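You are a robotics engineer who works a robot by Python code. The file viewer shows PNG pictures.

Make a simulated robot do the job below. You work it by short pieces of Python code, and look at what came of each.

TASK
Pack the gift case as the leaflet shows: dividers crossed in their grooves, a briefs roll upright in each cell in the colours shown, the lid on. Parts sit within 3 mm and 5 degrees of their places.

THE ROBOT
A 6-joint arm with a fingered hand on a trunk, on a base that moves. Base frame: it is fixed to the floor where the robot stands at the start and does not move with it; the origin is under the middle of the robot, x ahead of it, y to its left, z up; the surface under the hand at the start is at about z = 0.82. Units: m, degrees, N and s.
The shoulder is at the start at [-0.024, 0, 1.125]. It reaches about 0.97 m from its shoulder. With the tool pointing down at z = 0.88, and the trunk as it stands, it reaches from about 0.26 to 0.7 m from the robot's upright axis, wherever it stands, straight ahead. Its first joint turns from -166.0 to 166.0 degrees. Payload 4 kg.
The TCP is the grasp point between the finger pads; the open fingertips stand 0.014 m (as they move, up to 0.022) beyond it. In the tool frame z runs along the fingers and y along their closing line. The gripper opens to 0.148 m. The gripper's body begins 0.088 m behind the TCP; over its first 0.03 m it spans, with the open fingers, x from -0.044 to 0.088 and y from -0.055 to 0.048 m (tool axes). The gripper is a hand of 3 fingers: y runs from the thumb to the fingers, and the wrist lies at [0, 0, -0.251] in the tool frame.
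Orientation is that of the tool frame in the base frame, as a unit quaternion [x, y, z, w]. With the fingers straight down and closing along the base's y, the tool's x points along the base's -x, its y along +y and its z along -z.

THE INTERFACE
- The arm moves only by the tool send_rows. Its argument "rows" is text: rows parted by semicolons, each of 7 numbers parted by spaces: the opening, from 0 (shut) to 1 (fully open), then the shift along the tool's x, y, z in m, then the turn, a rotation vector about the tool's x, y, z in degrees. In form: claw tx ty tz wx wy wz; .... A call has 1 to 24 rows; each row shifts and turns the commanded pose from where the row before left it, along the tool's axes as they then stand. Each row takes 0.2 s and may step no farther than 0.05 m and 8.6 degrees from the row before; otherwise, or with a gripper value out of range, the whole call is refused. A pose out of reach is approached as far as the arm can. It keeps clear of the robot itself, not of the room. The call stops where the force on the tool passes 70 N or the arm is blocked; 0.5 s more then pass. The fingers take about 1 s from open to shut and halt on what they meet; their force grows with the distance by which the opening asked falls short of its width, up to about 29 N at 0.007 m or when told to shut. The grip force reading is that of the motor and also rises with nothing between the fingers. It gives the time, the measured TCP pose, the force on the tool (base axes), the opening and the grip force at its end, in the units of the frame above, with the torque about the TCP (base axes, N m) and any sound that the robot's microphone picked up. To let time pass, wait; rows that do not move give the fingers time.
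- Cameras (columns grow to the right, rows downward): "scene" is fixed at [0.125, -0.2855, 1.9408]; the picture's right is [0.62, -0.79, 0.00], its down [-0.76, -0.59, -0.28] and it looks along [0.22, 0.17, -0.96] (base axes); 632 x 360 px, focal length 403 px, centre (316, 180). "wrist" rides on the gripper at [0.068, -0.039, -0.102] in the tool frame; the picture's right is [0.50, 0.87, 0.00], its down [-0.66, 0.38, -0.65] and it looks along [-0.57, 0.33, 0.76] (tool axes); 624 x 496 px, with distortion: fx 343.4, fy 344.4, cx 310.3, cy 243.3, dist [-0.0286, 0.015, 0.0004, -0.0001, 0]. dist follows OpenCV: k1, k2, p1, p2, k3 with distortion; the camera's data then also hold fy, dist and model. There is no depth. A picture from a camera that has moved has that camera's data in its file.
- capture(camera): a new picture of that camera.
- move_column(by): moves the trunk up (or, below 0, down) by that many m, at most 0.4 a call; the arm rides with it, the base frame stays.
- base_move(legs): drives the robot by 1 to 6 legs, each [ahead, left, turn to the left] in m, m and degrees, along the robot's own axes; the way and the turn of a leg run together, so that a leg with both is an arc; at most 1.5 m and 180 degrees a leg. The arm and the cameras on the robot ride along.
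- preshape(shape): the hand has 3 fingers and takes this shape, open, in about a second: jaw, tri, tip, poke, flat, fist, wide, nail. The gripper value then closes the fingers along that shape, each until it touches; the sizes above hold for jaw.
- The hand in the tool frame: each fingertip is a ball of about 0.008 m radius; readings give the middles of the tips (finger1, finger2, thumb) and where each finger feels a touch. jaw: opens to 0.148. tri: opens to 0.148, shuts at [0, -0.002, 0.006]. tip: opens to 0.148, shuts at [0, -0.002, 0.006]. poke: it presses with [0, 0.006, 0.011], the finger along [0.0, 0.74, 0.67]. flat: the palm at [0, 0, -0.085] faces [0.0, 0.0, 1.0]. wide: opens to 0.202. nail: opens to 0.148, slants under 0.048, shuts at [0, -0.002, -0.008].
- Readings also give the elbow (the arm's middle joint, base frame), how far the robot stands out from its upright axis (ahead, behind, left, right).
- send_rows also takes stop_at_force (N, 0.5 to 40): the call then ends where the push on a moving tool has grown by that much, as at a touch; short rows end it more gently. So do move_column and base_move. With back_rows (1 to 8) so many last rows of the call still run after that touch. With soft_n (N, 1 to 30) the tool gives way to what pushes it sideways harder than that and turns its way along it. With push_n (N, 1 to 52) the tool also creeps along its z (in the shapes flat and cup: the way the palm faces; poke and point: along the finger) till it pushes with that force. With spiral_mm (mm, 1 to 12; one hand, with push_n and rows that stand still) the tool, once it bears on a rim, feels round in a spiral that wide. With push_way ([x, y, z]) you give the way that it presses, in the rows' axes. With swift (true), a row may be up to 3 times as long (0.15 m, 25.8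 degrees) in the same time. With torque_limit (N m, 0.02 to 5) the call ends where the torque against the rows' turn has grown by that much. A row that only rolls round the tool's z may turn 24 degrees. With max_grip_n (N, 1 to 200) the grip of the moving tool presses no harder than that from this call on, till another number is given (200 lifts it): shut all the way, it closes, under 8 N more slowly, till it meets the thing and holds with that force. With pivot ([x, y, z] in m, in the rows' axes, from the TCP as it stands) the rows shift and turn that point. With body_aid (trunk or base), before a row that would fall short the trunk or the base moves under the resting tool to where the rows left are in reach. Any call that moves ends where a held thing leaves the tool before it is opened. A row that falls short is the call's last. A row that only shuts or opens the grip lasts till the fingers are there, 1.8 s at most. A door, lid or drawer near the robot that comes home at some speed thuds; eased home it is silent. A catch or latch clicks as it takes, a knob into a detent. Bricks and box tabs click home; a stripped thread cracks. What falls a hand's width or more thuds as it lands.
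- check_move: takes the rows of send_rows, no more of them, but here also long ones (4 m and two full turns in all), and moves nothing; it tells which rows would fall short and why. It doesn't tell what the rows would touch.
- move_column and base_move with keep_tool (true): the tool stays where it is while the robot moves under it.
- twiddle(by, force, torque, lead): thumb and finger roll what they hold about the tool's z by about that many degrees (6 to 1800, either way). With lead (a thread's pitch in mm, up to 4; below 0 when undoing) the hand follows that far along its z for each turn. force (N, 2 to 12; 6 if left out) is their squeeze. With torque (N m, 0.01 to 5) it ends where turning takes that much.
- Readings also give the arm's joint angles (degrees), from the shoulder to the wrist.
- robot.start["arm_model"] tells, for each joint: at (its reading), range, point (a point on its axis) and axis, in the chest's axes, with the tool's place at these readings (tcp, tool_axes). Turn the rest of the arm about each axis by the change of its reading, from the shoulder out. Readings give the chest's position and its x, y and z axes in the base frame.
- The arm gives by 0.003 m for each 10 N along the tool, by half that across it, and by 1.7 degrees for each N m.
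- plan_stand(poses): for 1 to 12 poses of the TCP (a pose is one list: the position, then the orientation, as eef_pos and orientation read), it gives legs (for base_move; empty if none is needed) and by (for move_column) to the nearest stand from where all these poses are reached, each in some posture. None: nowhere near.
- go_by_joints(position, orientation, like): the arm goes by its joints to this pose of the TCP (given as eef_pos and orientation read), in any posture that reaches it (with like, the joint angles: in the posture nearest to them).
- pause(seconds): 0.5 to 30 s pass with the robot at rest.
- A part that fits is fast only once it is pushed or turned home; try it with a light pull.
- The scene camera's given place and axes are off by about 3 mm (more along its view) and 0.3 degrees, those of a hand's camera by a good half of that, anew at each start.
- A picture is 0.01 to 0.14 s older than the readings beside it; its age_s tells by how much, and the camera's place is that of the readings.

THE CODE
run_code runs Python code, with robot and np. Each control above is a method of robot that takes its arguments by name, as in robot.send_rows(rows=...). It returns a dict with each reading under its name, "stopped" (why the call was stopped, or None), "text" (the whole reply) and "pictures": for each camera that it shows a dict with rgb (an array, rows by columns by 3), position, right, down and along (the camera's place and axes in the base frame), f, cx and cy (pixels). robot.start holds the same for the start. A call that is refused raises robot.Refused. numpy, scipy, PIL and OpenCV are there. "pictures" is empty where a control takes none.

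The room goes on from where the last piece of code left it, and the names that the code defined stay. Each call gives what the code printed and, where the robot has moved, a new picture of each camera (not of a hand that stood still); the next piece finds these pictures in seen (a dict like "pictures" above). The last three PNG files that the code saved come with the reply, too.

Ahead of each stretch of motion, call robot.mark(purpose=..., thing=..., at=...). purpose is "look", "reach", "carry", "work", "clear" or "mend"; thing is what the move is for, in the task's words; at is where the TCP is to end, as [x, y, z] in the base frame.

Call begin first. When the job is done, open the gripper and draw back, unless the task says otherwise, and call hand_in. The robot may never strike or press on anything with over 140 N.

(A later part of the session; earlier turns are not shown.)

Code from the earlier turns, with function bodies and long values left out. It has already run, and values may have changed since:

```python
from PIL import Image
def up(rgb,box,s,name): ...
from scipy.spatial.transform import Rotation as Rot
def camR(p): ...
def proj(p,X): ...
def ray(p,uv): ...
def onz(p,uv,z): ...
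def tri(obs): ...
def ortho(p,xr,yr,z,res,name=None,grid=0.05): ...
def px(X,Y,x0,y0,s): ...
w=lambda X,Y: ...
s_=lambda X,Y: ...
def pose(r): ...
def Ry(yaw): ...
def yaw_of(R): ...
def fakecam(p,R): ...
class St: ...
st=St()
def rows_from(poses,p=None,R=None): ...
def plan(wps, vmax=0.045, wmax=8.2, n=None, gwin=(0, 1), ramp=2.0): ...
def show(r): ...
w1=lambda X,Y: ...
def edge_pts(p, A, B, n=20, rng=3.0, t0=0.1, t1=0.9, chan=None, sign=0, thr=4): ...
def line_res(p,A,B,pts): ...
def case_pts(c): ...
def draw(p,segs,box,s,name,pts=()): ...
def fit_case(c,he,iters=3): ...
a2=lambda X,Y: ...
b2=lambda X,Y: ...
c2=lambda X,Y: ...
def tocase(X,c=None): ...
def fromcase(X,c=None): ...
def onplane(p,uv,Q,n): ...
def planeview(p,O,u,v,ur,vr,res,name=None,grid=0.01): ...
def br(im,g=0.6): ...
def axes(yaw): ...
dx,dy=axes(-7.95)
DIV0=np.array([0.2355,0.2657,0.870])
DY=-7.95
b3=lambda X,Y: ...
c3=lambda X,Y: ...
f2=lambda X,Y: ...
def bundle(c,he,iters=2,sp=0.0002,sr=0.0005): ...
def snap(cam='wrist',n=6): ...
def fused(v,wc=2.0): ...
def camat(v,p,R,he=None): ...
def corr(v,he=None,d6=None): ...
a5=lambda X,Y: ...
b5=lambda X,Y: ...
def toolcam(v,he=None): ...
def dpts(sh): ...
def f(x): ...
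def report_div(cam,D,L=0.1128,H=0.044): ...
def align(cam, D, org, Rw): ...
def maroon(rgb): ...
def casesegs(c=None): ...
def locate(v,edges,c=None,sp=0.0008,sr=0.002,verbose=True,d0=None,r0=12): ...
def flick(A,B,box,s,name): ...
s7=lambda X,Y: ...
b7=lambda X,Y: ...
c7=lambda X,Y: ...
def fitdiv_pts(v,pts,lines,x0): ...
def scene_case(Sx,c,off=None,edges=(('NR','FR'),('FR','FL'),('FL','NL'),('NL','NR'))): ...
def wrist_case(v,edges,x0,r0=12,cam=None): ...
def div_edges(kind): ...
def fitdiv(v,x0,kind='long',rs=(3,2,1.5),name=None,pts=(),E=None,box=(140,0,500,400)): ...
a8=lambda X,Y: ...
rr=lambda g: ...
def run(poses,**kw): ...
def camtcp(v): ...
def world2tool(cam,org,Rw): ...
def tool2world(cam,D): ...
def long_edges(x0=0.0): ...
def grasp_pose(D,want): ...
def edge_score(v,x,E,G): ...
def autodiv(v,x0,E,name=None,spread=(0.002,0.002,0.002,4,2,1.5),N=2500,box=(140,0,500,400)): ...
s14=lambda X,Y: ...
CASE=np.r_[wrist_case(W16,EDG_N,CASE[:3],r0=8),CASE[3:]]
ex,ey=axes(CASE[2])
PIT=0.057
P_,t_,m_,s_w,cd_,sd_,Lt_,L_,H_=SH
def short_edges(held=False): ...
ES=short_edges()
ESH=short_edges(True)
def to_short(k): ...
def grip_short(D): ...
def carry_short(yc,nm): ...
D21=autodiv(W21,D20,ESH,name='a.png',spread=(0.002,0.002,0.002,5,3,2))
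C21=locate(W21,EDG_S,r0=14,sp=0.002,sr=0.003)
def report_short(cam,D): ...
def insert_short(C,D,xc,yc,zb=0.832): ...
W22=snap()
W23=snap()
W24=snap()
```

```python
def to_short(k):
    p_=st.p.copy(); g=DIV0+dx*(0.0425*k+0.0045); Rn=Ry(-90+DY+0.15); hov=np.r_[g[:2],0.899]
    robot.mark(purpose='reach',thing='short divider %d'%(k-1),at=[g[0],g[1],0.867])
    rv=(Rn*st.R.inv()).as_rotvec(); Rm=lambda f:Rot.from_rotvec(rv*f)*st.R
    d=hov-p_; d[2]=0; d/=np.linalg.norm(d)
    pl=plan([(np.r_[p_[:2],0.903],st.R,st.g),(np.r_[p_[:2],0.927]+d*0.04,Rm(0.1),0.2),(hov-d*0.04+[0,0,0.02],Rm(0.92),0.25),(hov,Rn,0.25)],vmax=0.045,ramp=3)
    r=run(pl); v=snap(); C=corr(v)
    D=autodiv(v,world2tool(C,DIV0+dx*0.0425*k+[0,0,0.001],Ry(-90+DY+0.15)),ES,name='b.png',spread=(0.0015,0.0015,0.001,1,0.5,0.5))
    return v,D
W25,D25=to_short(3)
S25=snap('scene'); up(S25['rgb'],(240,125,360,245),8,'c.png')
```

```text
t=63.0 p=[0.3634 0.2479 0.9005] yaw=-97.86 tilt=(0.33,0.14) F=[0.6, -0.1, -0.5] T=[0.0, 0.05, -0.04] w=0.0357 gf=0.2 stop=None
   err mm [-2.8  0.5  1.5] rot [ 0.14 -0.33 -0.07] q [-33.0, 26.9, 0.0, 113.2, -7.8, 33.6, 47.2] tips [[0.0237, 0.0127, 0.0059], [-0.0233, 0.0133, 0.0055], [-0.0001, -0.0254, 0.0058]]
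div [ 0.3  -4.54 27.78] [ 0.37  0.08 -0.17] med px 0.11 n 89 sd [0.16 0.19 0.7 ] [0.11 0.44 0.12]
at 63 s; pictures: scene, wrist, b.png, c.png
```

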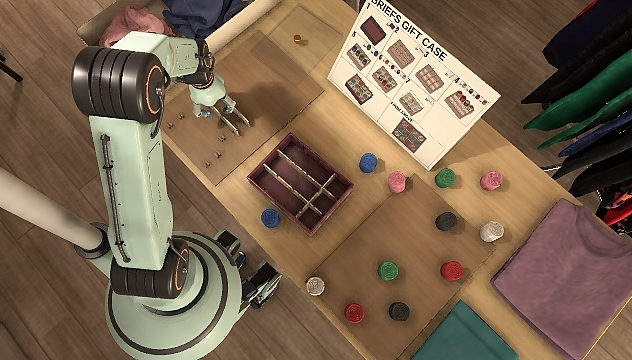

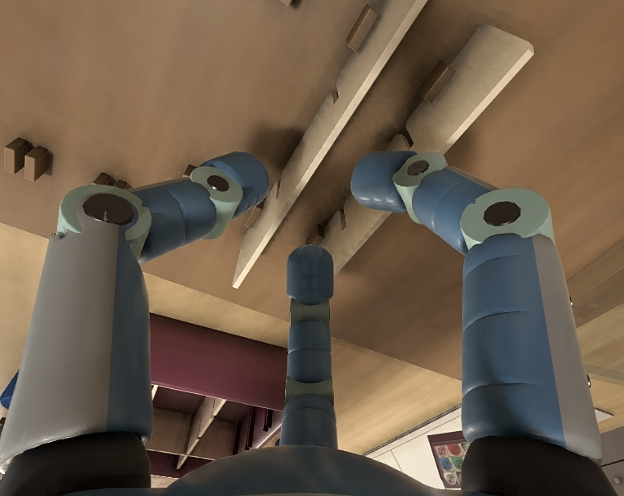

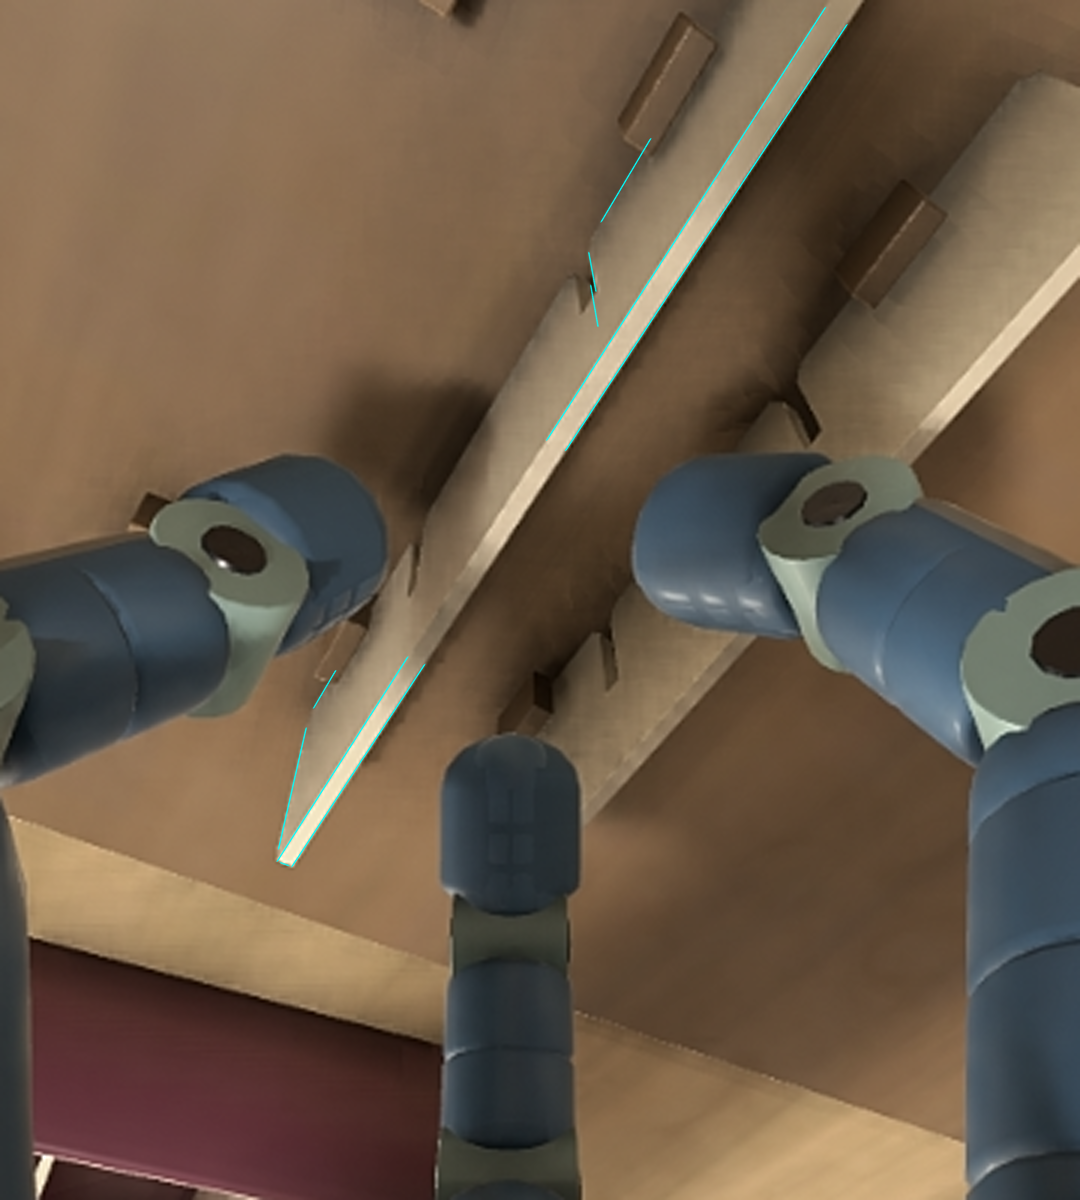

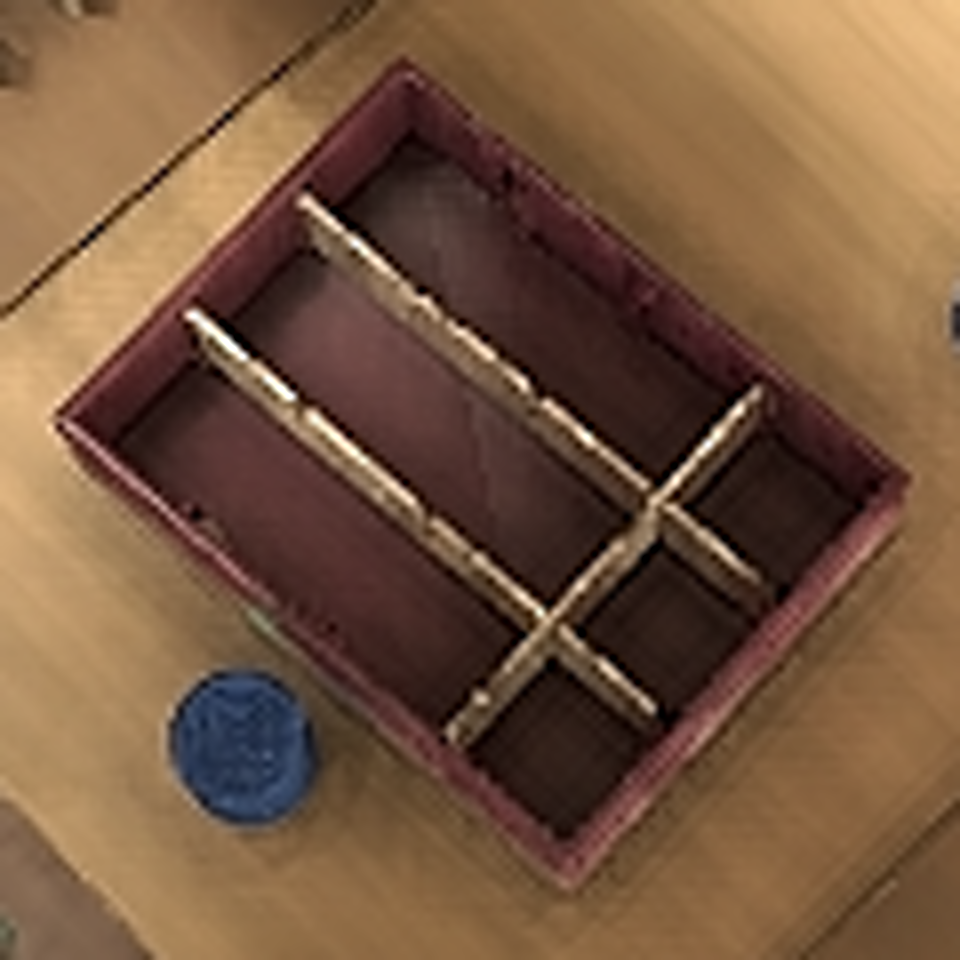

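```python
st.p=st.p+[-0.002,0,0]
W26,D26=grip_short(D25)
ok=st.last['finger_force']>8 and abs(D26[1]+0.0045)<0.003 and abs(D26[3])<0.12
print(ok)
if ok:
    r=carry_short(0.003,'short divider 2')
    W27=snap(); D27=autodiv(W27,D26,ESH,name='a.png',spread=(0.002,0.002,0.002,5,3,2))
    C27=corr(W27); draw(C27,casesegs(),(0,0,624,496),2,'b.png');
```

```text
t=65.7 p=[0.3641 0.2475 0.8675] yaw=-98.03 tilt=(0.33,0.14) F=[1.1, 0.4, -0.6] T=[0.02, -0.02, -0.04] w=0.0037 gf=11.7 stop=None
   err mm [ 1.  -0.4 -0.2] rot [ 0.14 -0.33 -0.39] q [-32.8, 30.6, 0.0, 113.5, -8.6, 29.4, 48.0] tips [[0.0061, 0.0047, 0.0047], [-0.0056, 0.004, 0.0051], [-0.0002, -0.0099, 0.0054]]
    touch: [-, [-0.0031, 0.0013, 0.0053], [0.0002, -0.0049, 0.0056]]
div [ 0.97 -5.49 -5.46] [-2.43 -0.49 -0.23] med px 0.1 n 87 sd [0.18 0.19 0.54] [0.11 0.36 0.11]
True
every row is in reach
fingertips at the last pose, as now be
t=69.3 p=[ 0.3405 -0.0708  0.9297] yaw=176.56 tilt=(0.11,-0.00) F=[0.3, -0.5, -0.1] T=[-0.01, -0.02, -0.03] w=0.0037 gf=11.9 stop=None
   err mm [-1.3  0.5  0.7] rot [-0.   -0.11 -0.3 ] q [11.4, 13.3, 0.0, 129.6, 2.8, 29.6, 79.8] tips [[0.0061, 0.0047, 0.0047], [-0.0056, 0.004, 0.0051], [-0.0002, -0.0099, 0.0054]]
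    touch: [-, -, [-0.0004, -0.0052, 0.0052]]
div [ 1.24 -5.49 -5.89] [-2.36 -0.25 -0.29] med px 0.08 n 86 sd [0.14 0.17 0.45] [0.1  0.31 0.1 ]
at 69 s; pictures: scene, wrist, a.png, b.png
```

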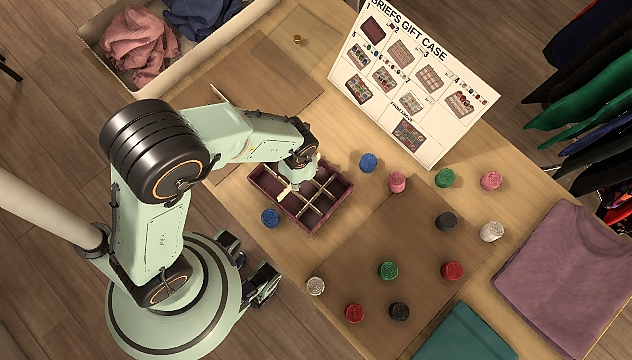

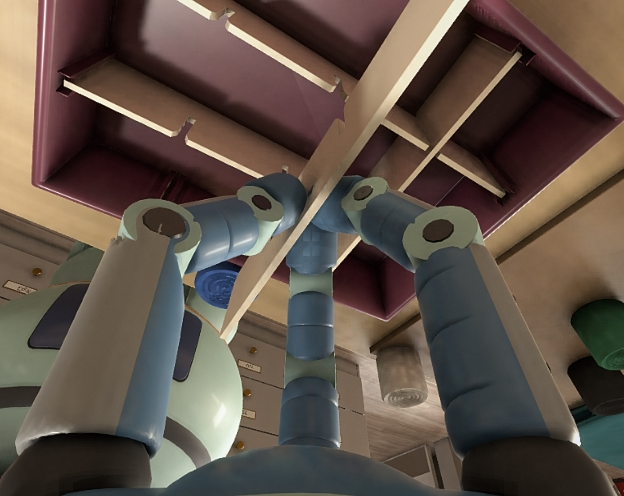

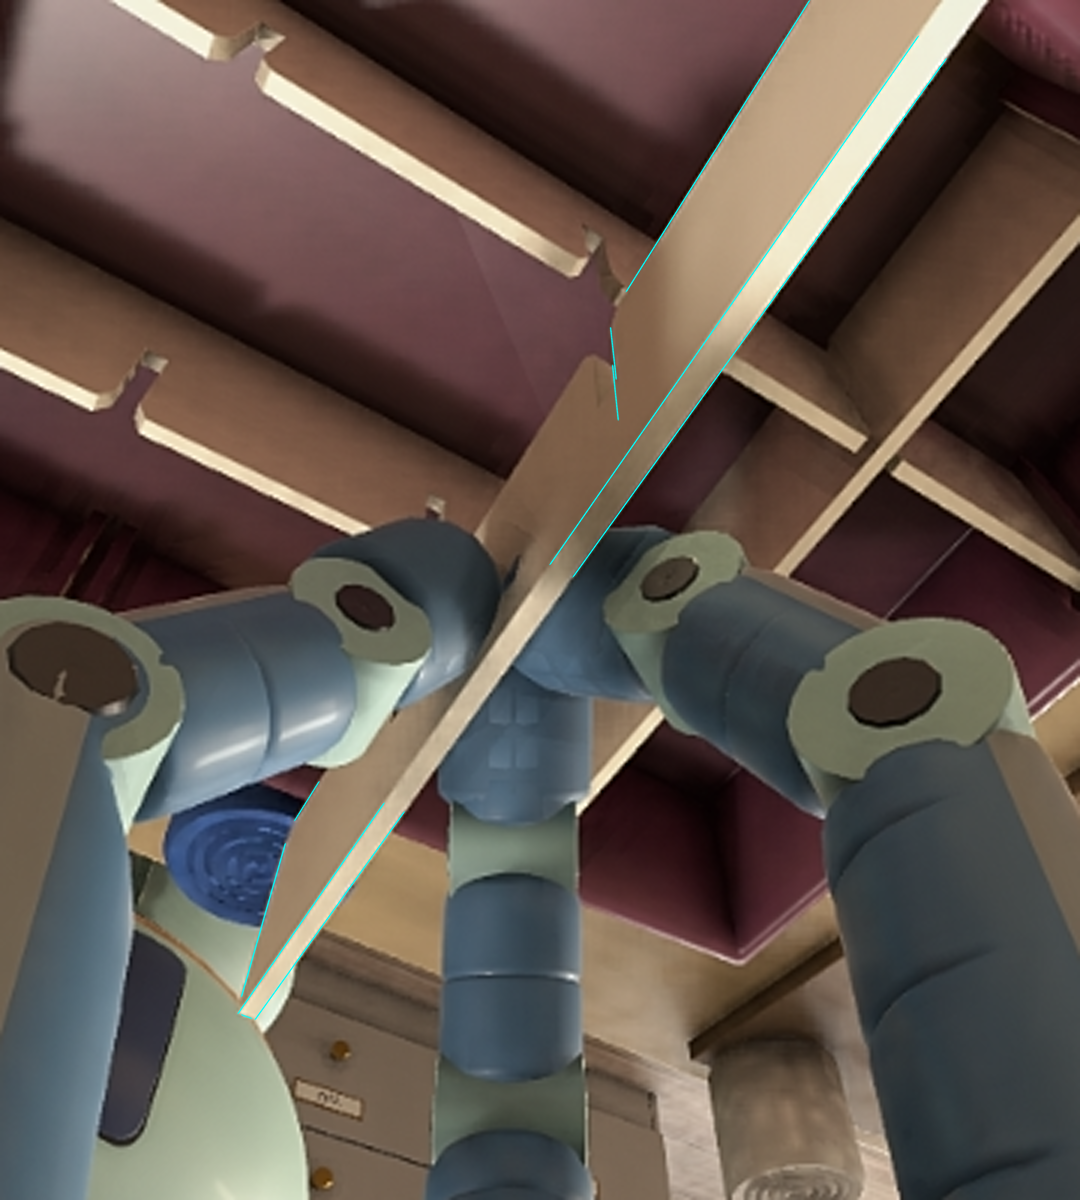

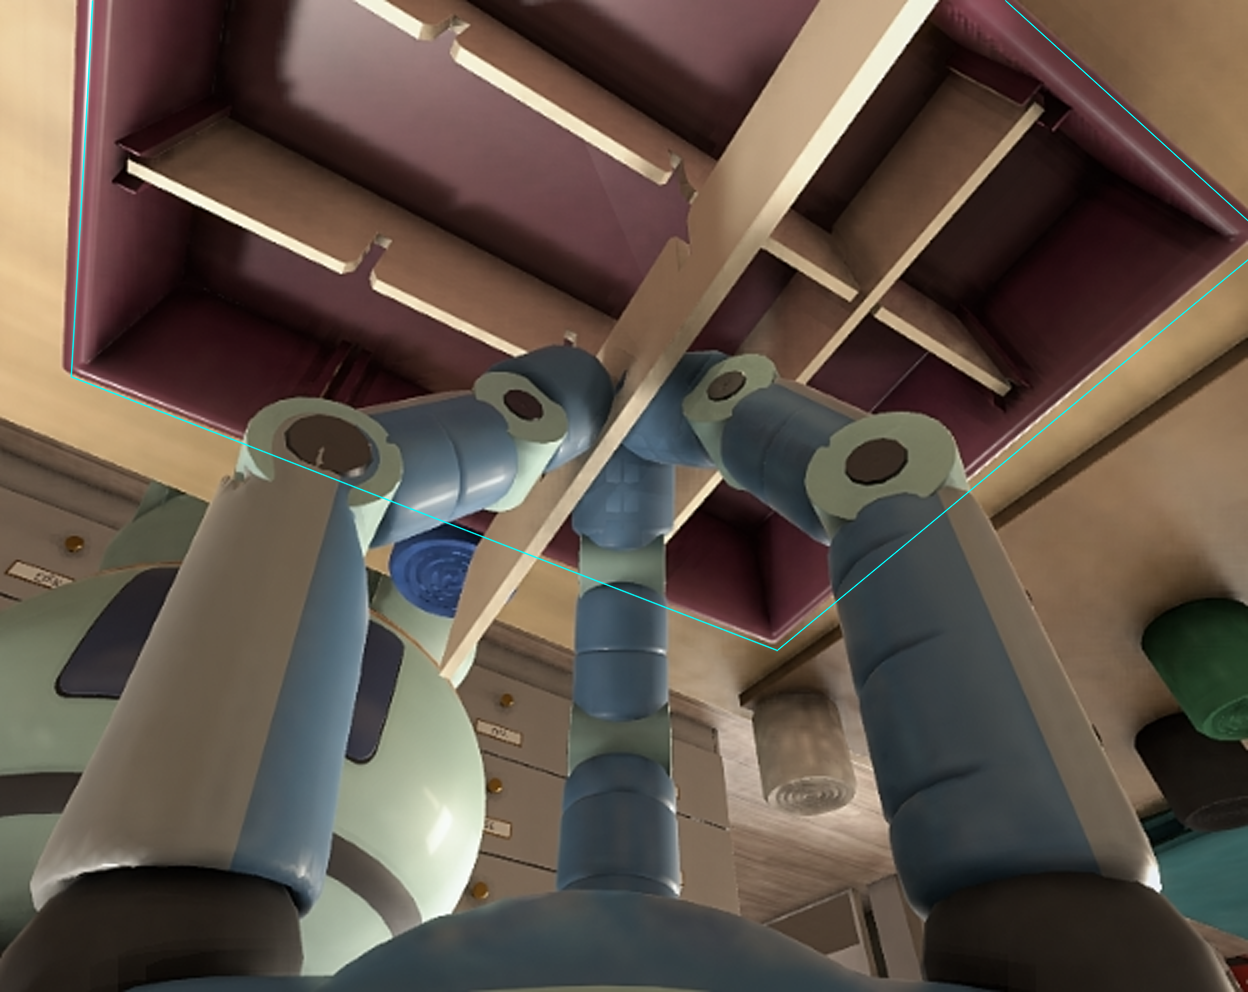

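```python
EDG_M=[('NR','NL',0.02,0.13),('NR','NL',0.8,0.98),('NR','FR',0.02,0.13),('NR','FR',0.55,0.95),('FR','FL',0.03,0.3),('NL','FL',0.03,0.55)]
C27=locate(W27,EDG_M,r0=14,sp=0.002,sr=0.003); report_short(C27,D27)
Image.fromarray(br(planeview(C27,fromcase([0,0,0.8715]),-ey,ex,(-0.125,0.125),(-0.1,0.1),0.0002),0.6)).save('a.png')
```

```text
d [-0.8  -1.95  1.07] [-0.54  0.29 -0.22] [('NR', 'NL', 16, 0.05), ('NR', 'NL', 15, 0.02), ('NR', 'FR', 16, -0.07), ('NR', 'FR', 16, 0.05), ('FR', 'FL', 15, -0.02), ('NL', 'FL', 14, -0.08)]
tcp vs cmd mm [-1.6 -1.9  2.1] [-0.57  0.27 -0.41]
far bot [-83.2   0.5 894.3]
near bot [ 82.    0.1 892.9]
far top [-82.8   2.7 937.6]
near top [ 82.4   2.4 936.2]
mid bot [ -0.6   0.3 893.6]
at 69 s; pictures: a.png
```

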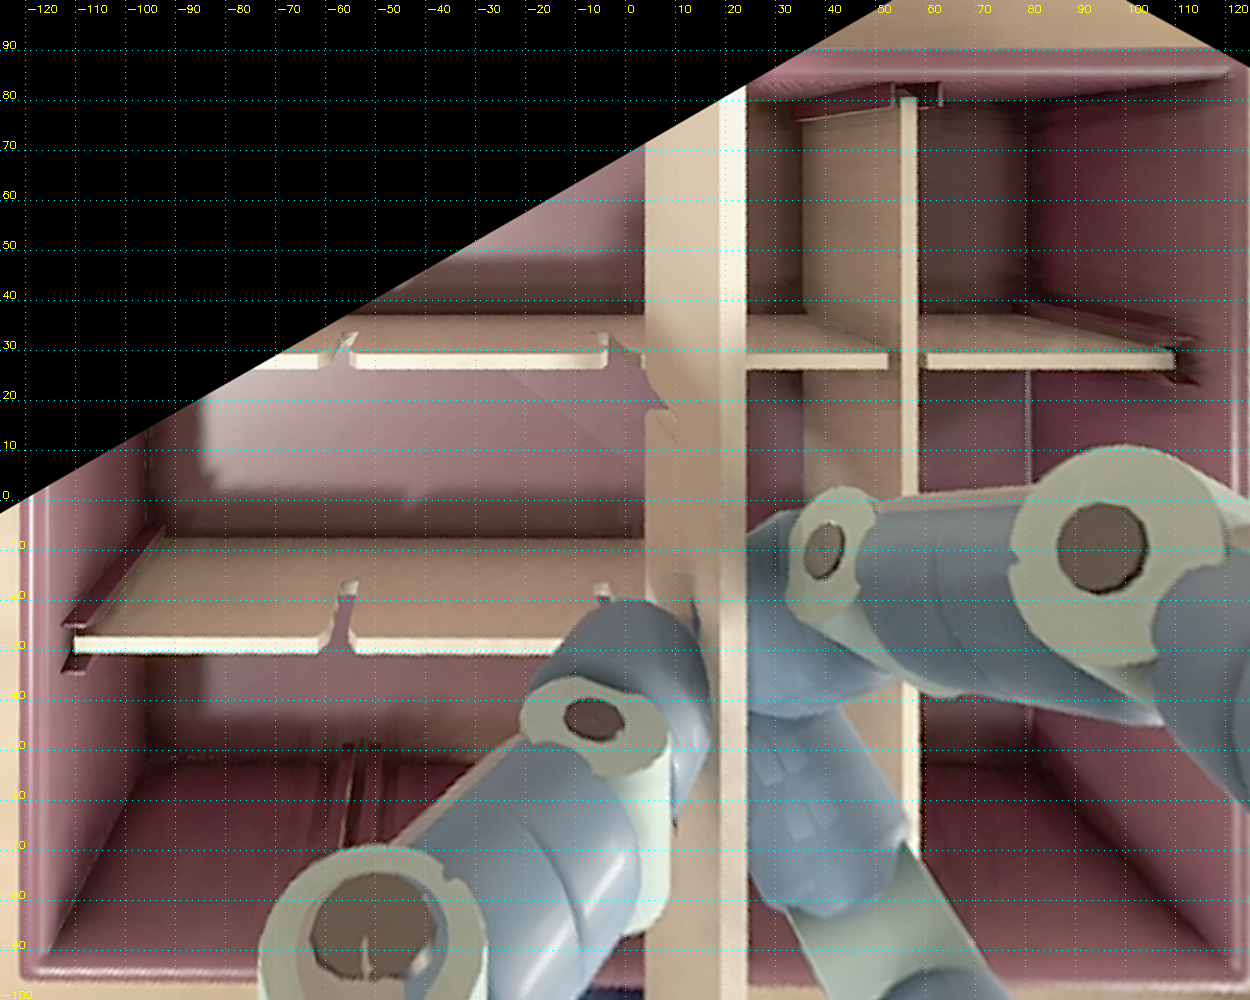

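```python
def release_short(nm):
    robot.mark(purpose='clear',thing=nm,at=[st.p[0],st.p[1],0.90]); p_=st.p.copy()
    return run([(p_+[0,0,0.001],st.R,0.07),(p_+[0,0,0.004],st.R,0.11),(p_+[0,0,0.009],st.R,0.14)])
r=insert_short(C27,D27,-0.0005,0.0004,zb=0.8345)
if not r['stopped']: r=release_short('short divider 2')
W28=snap(); up(br(W28['rgb'],0.8),(140,0,500,400),3,'a.png')
```

```text
[ 0.3415 -0.0731  0.9172] [ 2.9089 -0.6543  0.1096]
t=72.1 p=[ 0.342  -0.0729  0.8699] yaw=176.78 tilt=(0.54,2.97) F=[-1.0, -0.4, -0.1] T=[-0.02, 0.0, -0.01] w=0.0036 gf=12.0 stop=None
   err mm [0.5 0.2 0.2] rot [ 0.06  0.12 -0.18] q [13.4, 22.3, 0.0, 130.0, 13.6, 21.0, 67.2] tips [[0.0061, 0.0047, 0.0047], [-0.0056, 0.004, 0.0051], [-0.0002, -0.0099, 0.0054]]
    touch: [-, -, [0.0005, -0.0056, 0.0053]]
t=73.3 p=[ 0.3422 -0.0728  0.8787] yaw=176.89 tilt=(0.65,2.96) F=[0.3, 0.0, 0.2] T=[0.0, 0.05, 0.01] w=0.0236 gf=0.0 stop=None
   err mm [0.7 0.3 0. ] rot [ 0.06  0.   -0.07] q [13.4, 20.9, 0.0, 130.1, 12.9, 22.1, 67.8] tips [[0.0153, 0.0091, 0.0047], [-0.0153, 0.0104, 0.0049], [0.0001, -0.0192, 0.0042]]
at 73 s; pictures: scene, wrist, a.png
```

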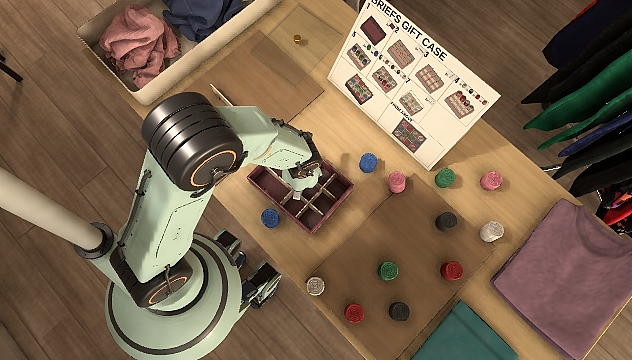

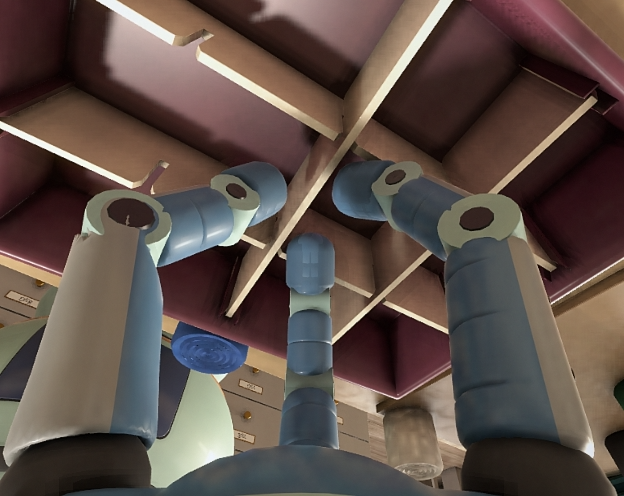

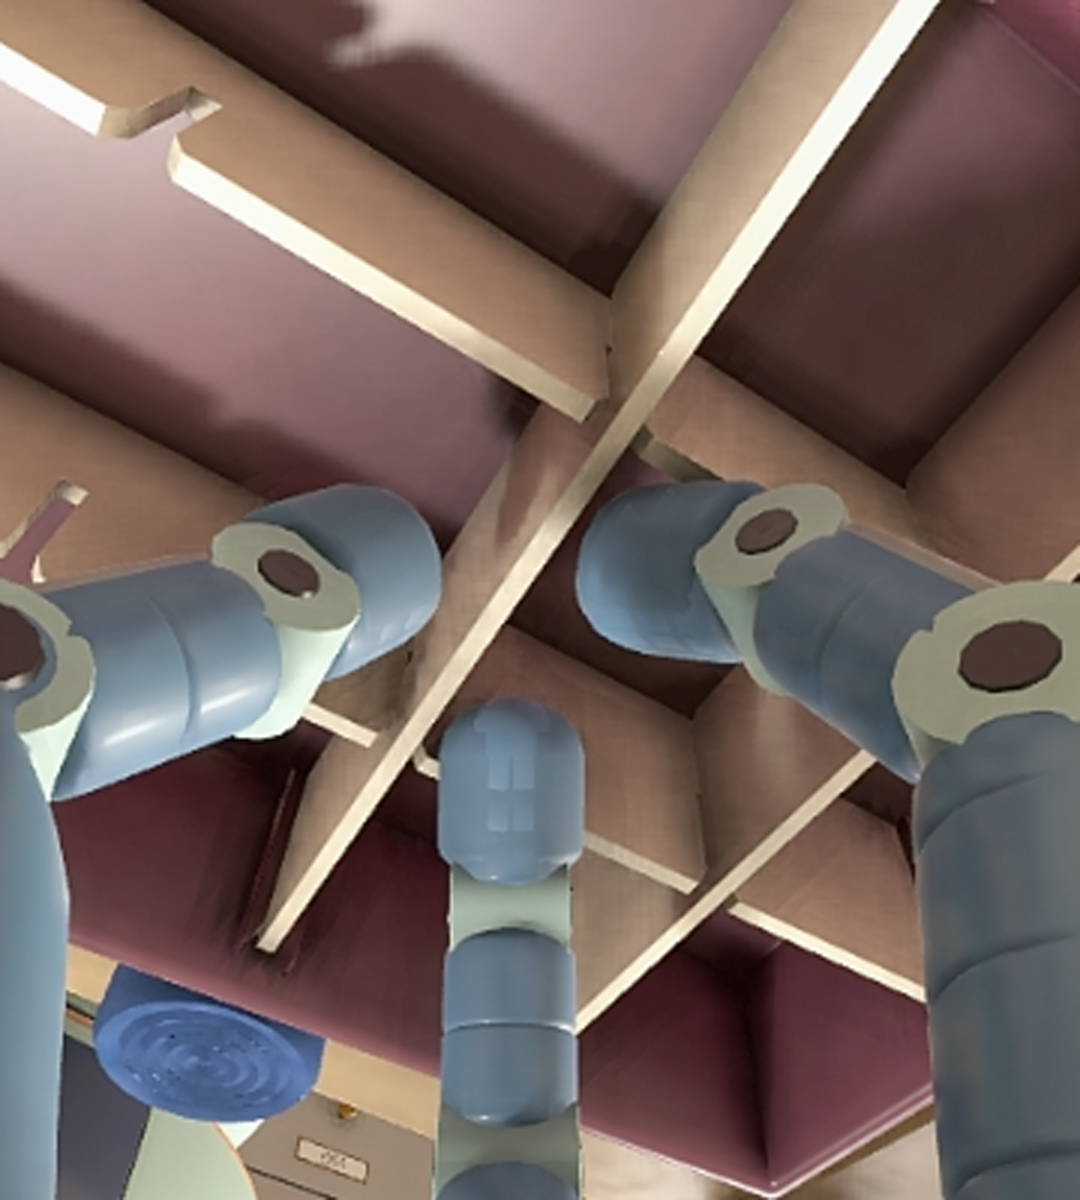

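```python
W29,D29=to_short(4)
good=np.all(np.abs(D29[:3]-[0,-0.004,0.028])<[0.004,0.004,0.003]) and np.all(np.abs(D29[3:])<0.025)
print(good)
if good:
    W30,D30=grip_short(D29)
    ok=st.last['finger_force']>8 and abs(D30[1]+0.0045)<0.003 and abs(D30[3])<0.12
    print(ok)
    if ok:
        r=carry_short(PIT+0.003,'short divider 3')
        W31=snap(); D31=autodiv(W31,D30,ESH,name='a.png',spread=(0.002,0.002,0.002,5,3,2))
        C31=corr(W31); draw(C31,casesegs(),(0,0,624,496),2,'b.png');
```

```text
t=76.9 p=[0.4099 0.2425 0.8998] yaw=-97.95 tilt=(0.16,-0.01) F=[-0.7, 0.1, 0.8] T=[0.01, 0.01, 0.02] w=0.0364 gf=0.0 stop=None
   err mm [1.6 0.9 0.8] rot [-0.01 -0.16 -0.15] q [-29.6, 30.3, 0.0, 105.6, -6.2, 37.6, 42.2] tips [[0.022, 0.013, 0.006], [-0.0225, 0.0134, 0.0065], [-0.0004, -0.0263, 0.006]]
div [ 0.08 -7.77 28.15] [ 0.26  0.09 -0.14] med px 0.1 n 89 sd [0.16 0.18 0.71] [0.1  0.46 0.11]
True
t=79.2 p=[0.4048 0.2418 0.8691] yaw=-97.95 tilt=(0.16,-0.01) F=[-0.5, -0.2, 0.6] T=[-0.03, 0.01, 0.02] w=0.0016 gf=11.4 stop=None
   err mm [ 0.8 -0.4  1.8] rot [-0.01 -0.16 -0.29] q [-29.7, 33.5, 0.0, 106.4, -6.9, 33.4, 43.1] tips [[0.0064, 0.0051, 0.0054], [-0.0069, 0.005, 0.0055], [0.0002, -0.0102, 0.0055]]
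    touch: [[0.0039, 0.0005, 0.0053], [-0.0035, 0.0009, 0.0061], [0.0004, -0.0046, 0.0064]]
div [-5.13 -4.65 -3.17] [-2.36  0.92 -0.62] med px 0.08 n 88 sd [0.2  0.25 0.72] [0.14 0.33 0.11]
True
every row is in reach
fingertips at the last pose, as now be
t=82.7 p=[ 0.3453 -0.0129  0.9296] yaw=176.79 tilt=(0.12,0.34) F=[0.2, 0.7, 0.0] T=[0.02, 0.0, 0.01] w=0.0027 gf=12.1 stop=None
   err mm [0.4 1.5 0.6] rot [ 0.34 -0.12 -0.07] q [2.5, 12.9, 0.0, 130.1, 1.5, 29.3, 89.5] tips [[0.0054, 0.0052, 0.0052], [-0.0068, 0.0052, 0.0053], [-0.0001, -0.0089, 0.0057]]
    touch: [[0.0014, 0.0018, 0.0051], -, [0.0002, -0.0049, 0.0049]]
div [-0.12 -4.82 -5.14] [-3.21  0.04  0.04] med px 0.09 n 83 sd [0.17 0.18 0.47] [0.11 0.31 0.1 ]
at 83 s; pictures: scene, wrist, a.png, b.png
```

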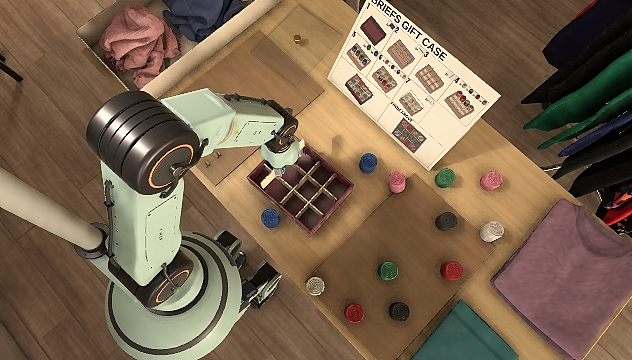

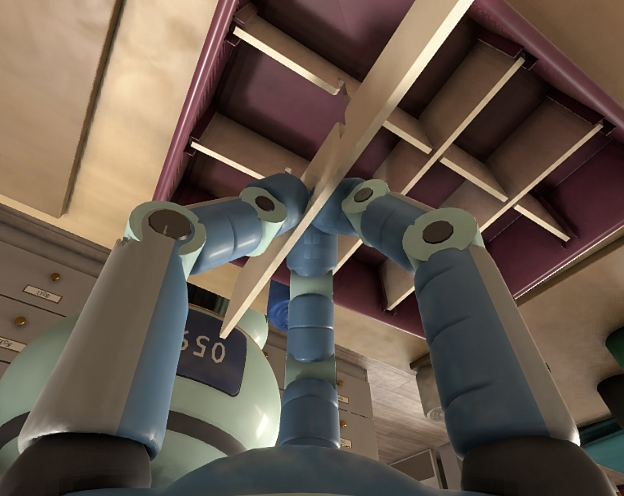

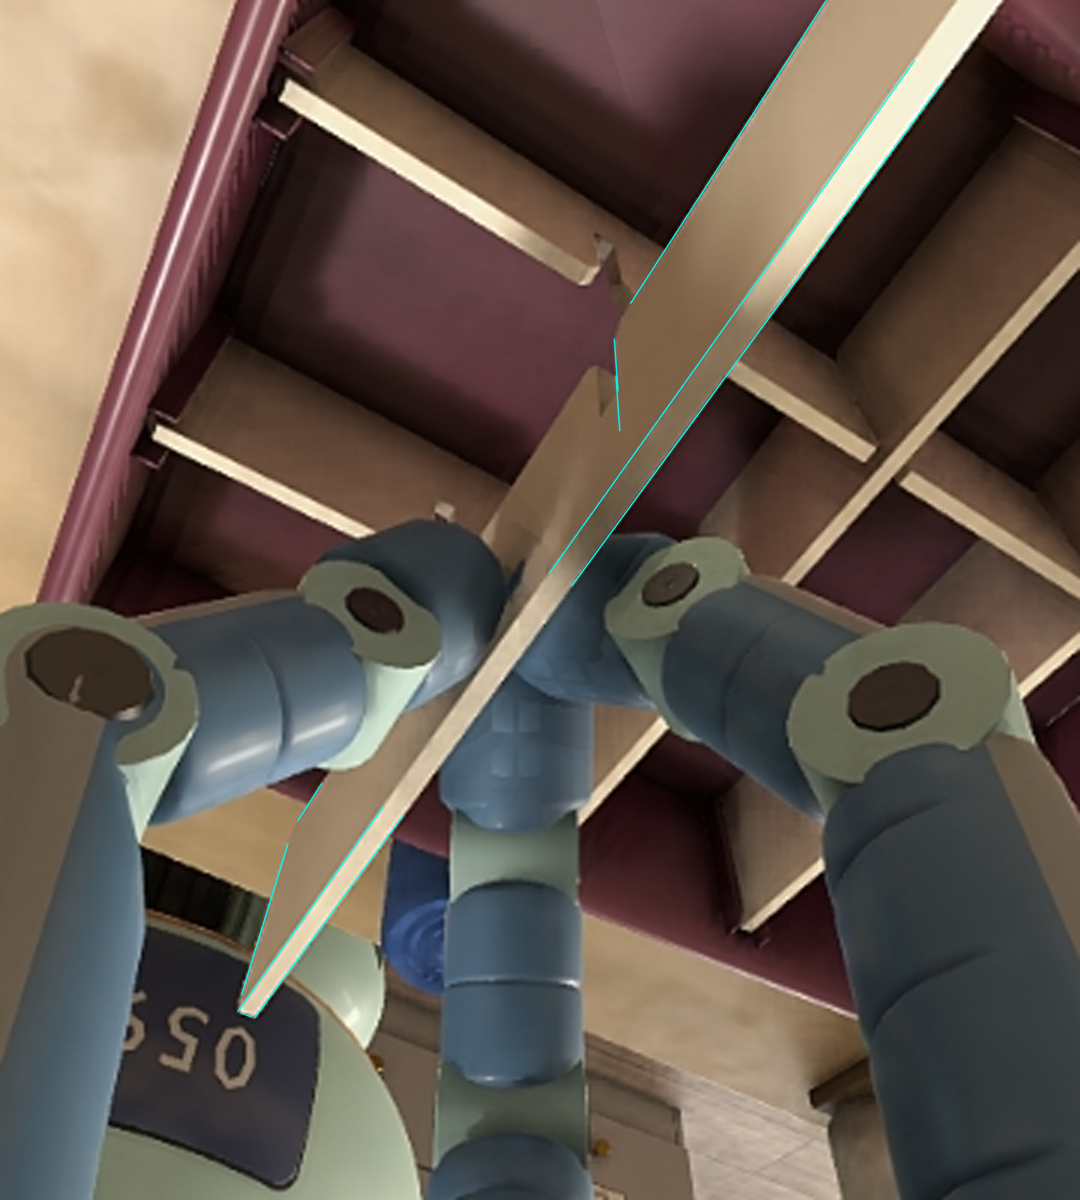

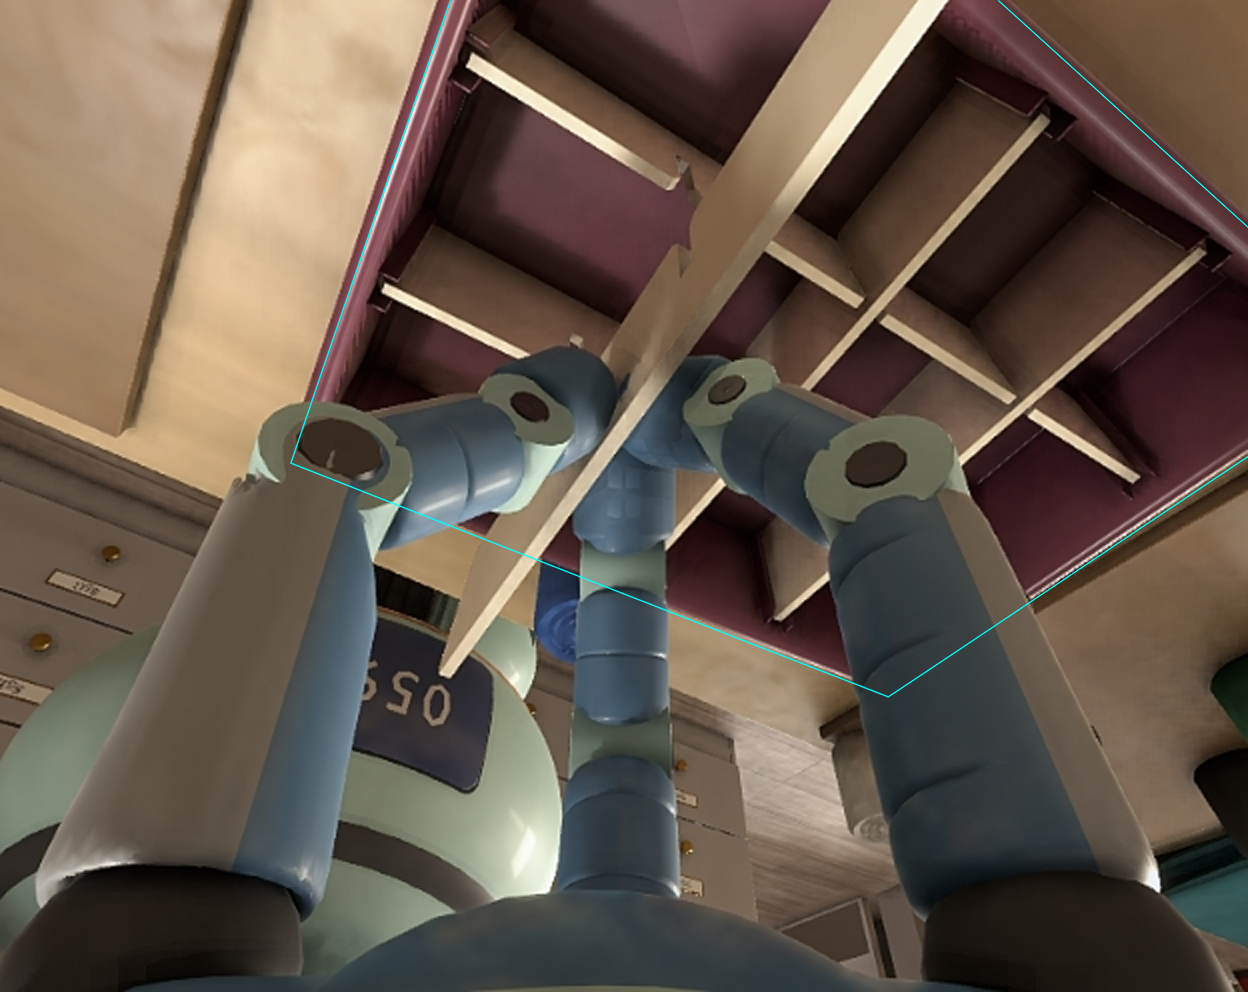

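```python
EDG_3=[('NR','NL',0.1,0.4),('NR','NL',0.72,0.78),('NR','FR',0.4,0.78),('FR','FL',0.25,0.55),('NL','FL',0.22,0.75)]
C31=locate(W31,EDG_3,r0=10,sp=0.002,sr=0.003); report_short(C31,D31)
Image.fromarray(br(planeview(C31,fromcase([0,0,0.8715]),-ey,ex,(-0.125,0.125),(-0.1,0.1),0.0002),0.6)).save('a.png')
```

```text
d [-0.12 -1.92  0.28] [-0.11  0.57 -0.26] [('NR', 'NL', 16, 0.32), ('NR', 'NL', 11, -0.11), ('NR', 'FR', 16, 0.14), ('FR', 'FL', 13, -0.02), ('NL', 'FL', 14, -0.08)]
tcp vs cmd mm [-0.3 -1.6  1.1] [ 0.12  0.57 -0.3 ]
far bot [-83.2  57.3 892.7]
near bot [ 82.   56.3 891.2]
far top [-82.8  59.7 936. ]
near top [ 82.4  58.7 934.5]
mid bot [ -0.6  56.8 891.9]
at 83 s; pictures: a.png
```

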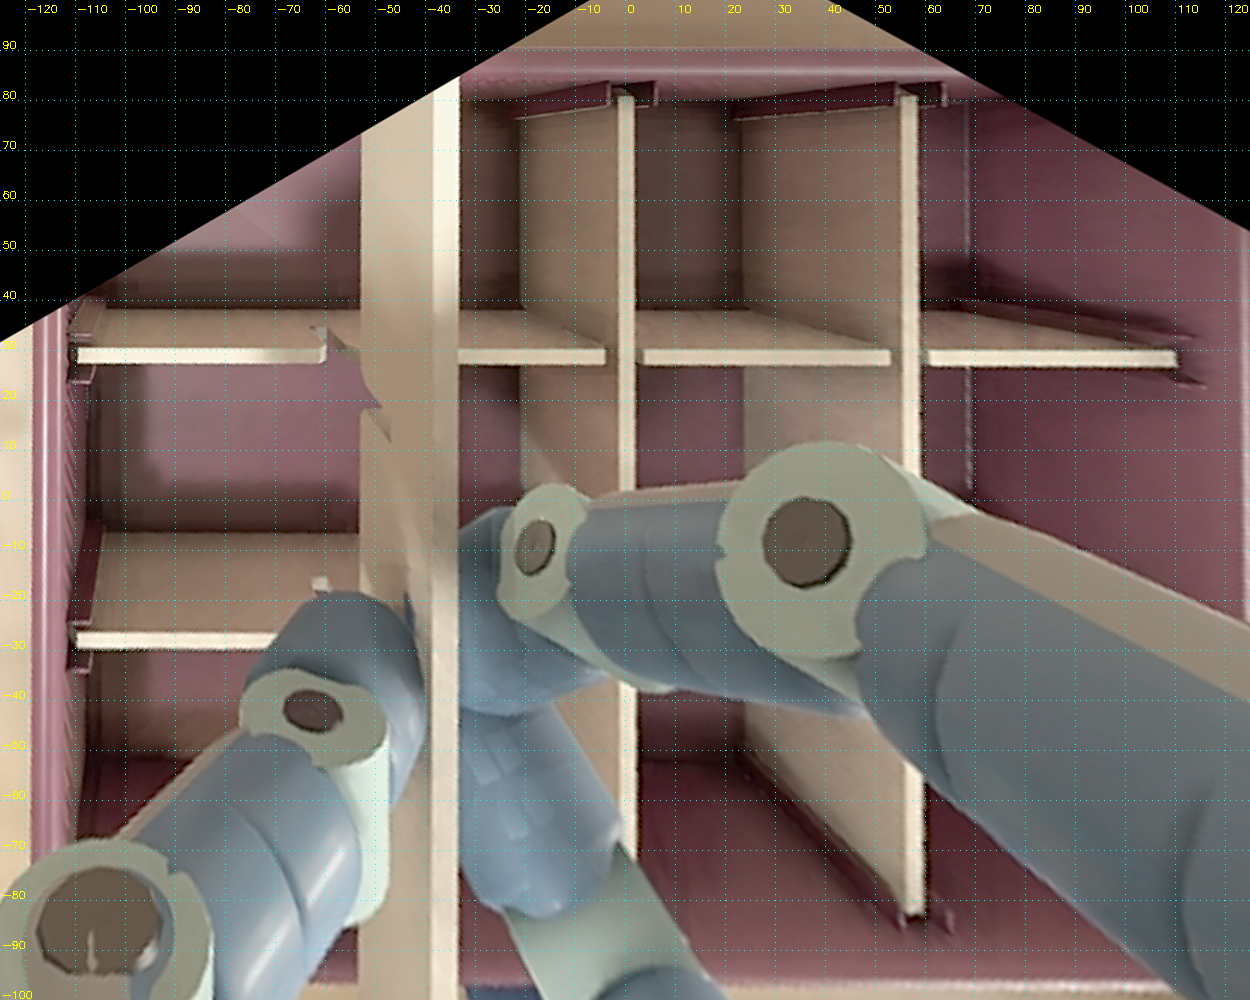

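```python
r=insert_short(C31,D31,0.0002,0.0563,zb=0.834)
if not r['stopped']: r=release_short('short divider 3')
W32=snap(); up(br(W32['rgb'],0.8),(140,0,500,400),3,'a.png')
```

```text
[ 0.3452 -0.017   0.9189] [ 3.0817 -0.7203  0.3254]
t=85.6 p=[ 0.3449 -0.0167  0.8719] yaw=177.12 tilt=(0.65,3.19) F=[1.6, 2.6, 0.5] T=[0.05, -0.02, -0.02] w=0.0025 gf=11.9 stop=None
   err mm [-0.3  0.3  1. ] rot [ 0.11  0.06 -0.06] q [4.9, 21.5, 0.0, 131.1, 11.6, 19.8, 77.1] tips [[0.0055, 0.0041, 0.0044], [-0.0058, 0.0042, 0.0049], [-0.0001, -0.0089, 0.0057]]
    touch: [-, -, [-0.0002, -0.0043, 0.0059]]
t=86.7 p=[ 0.3455 -0.0173  0.8817] yaw=177.12 tilt=(0.65,3.19) F=[-0.4, -0.2, 0.5] T=[-0.02, -0.01, 0.01] w=0.0227 gf=0.0 stop=None
   err mm [ 0.3 -0.3  1.8] rot [ 0.11  0.06 -0.06] q [4.8, 20.1, 0.0, 131.2, 10.7, 21.1, 77.9] tips [[0.0153, 0.0094, 0.0049], [-0.015, 0.0094, 0.005], [-0.0003, -0.0187, 0.0063]]
at 87 s; pictures: scene, wrist, a.png
```

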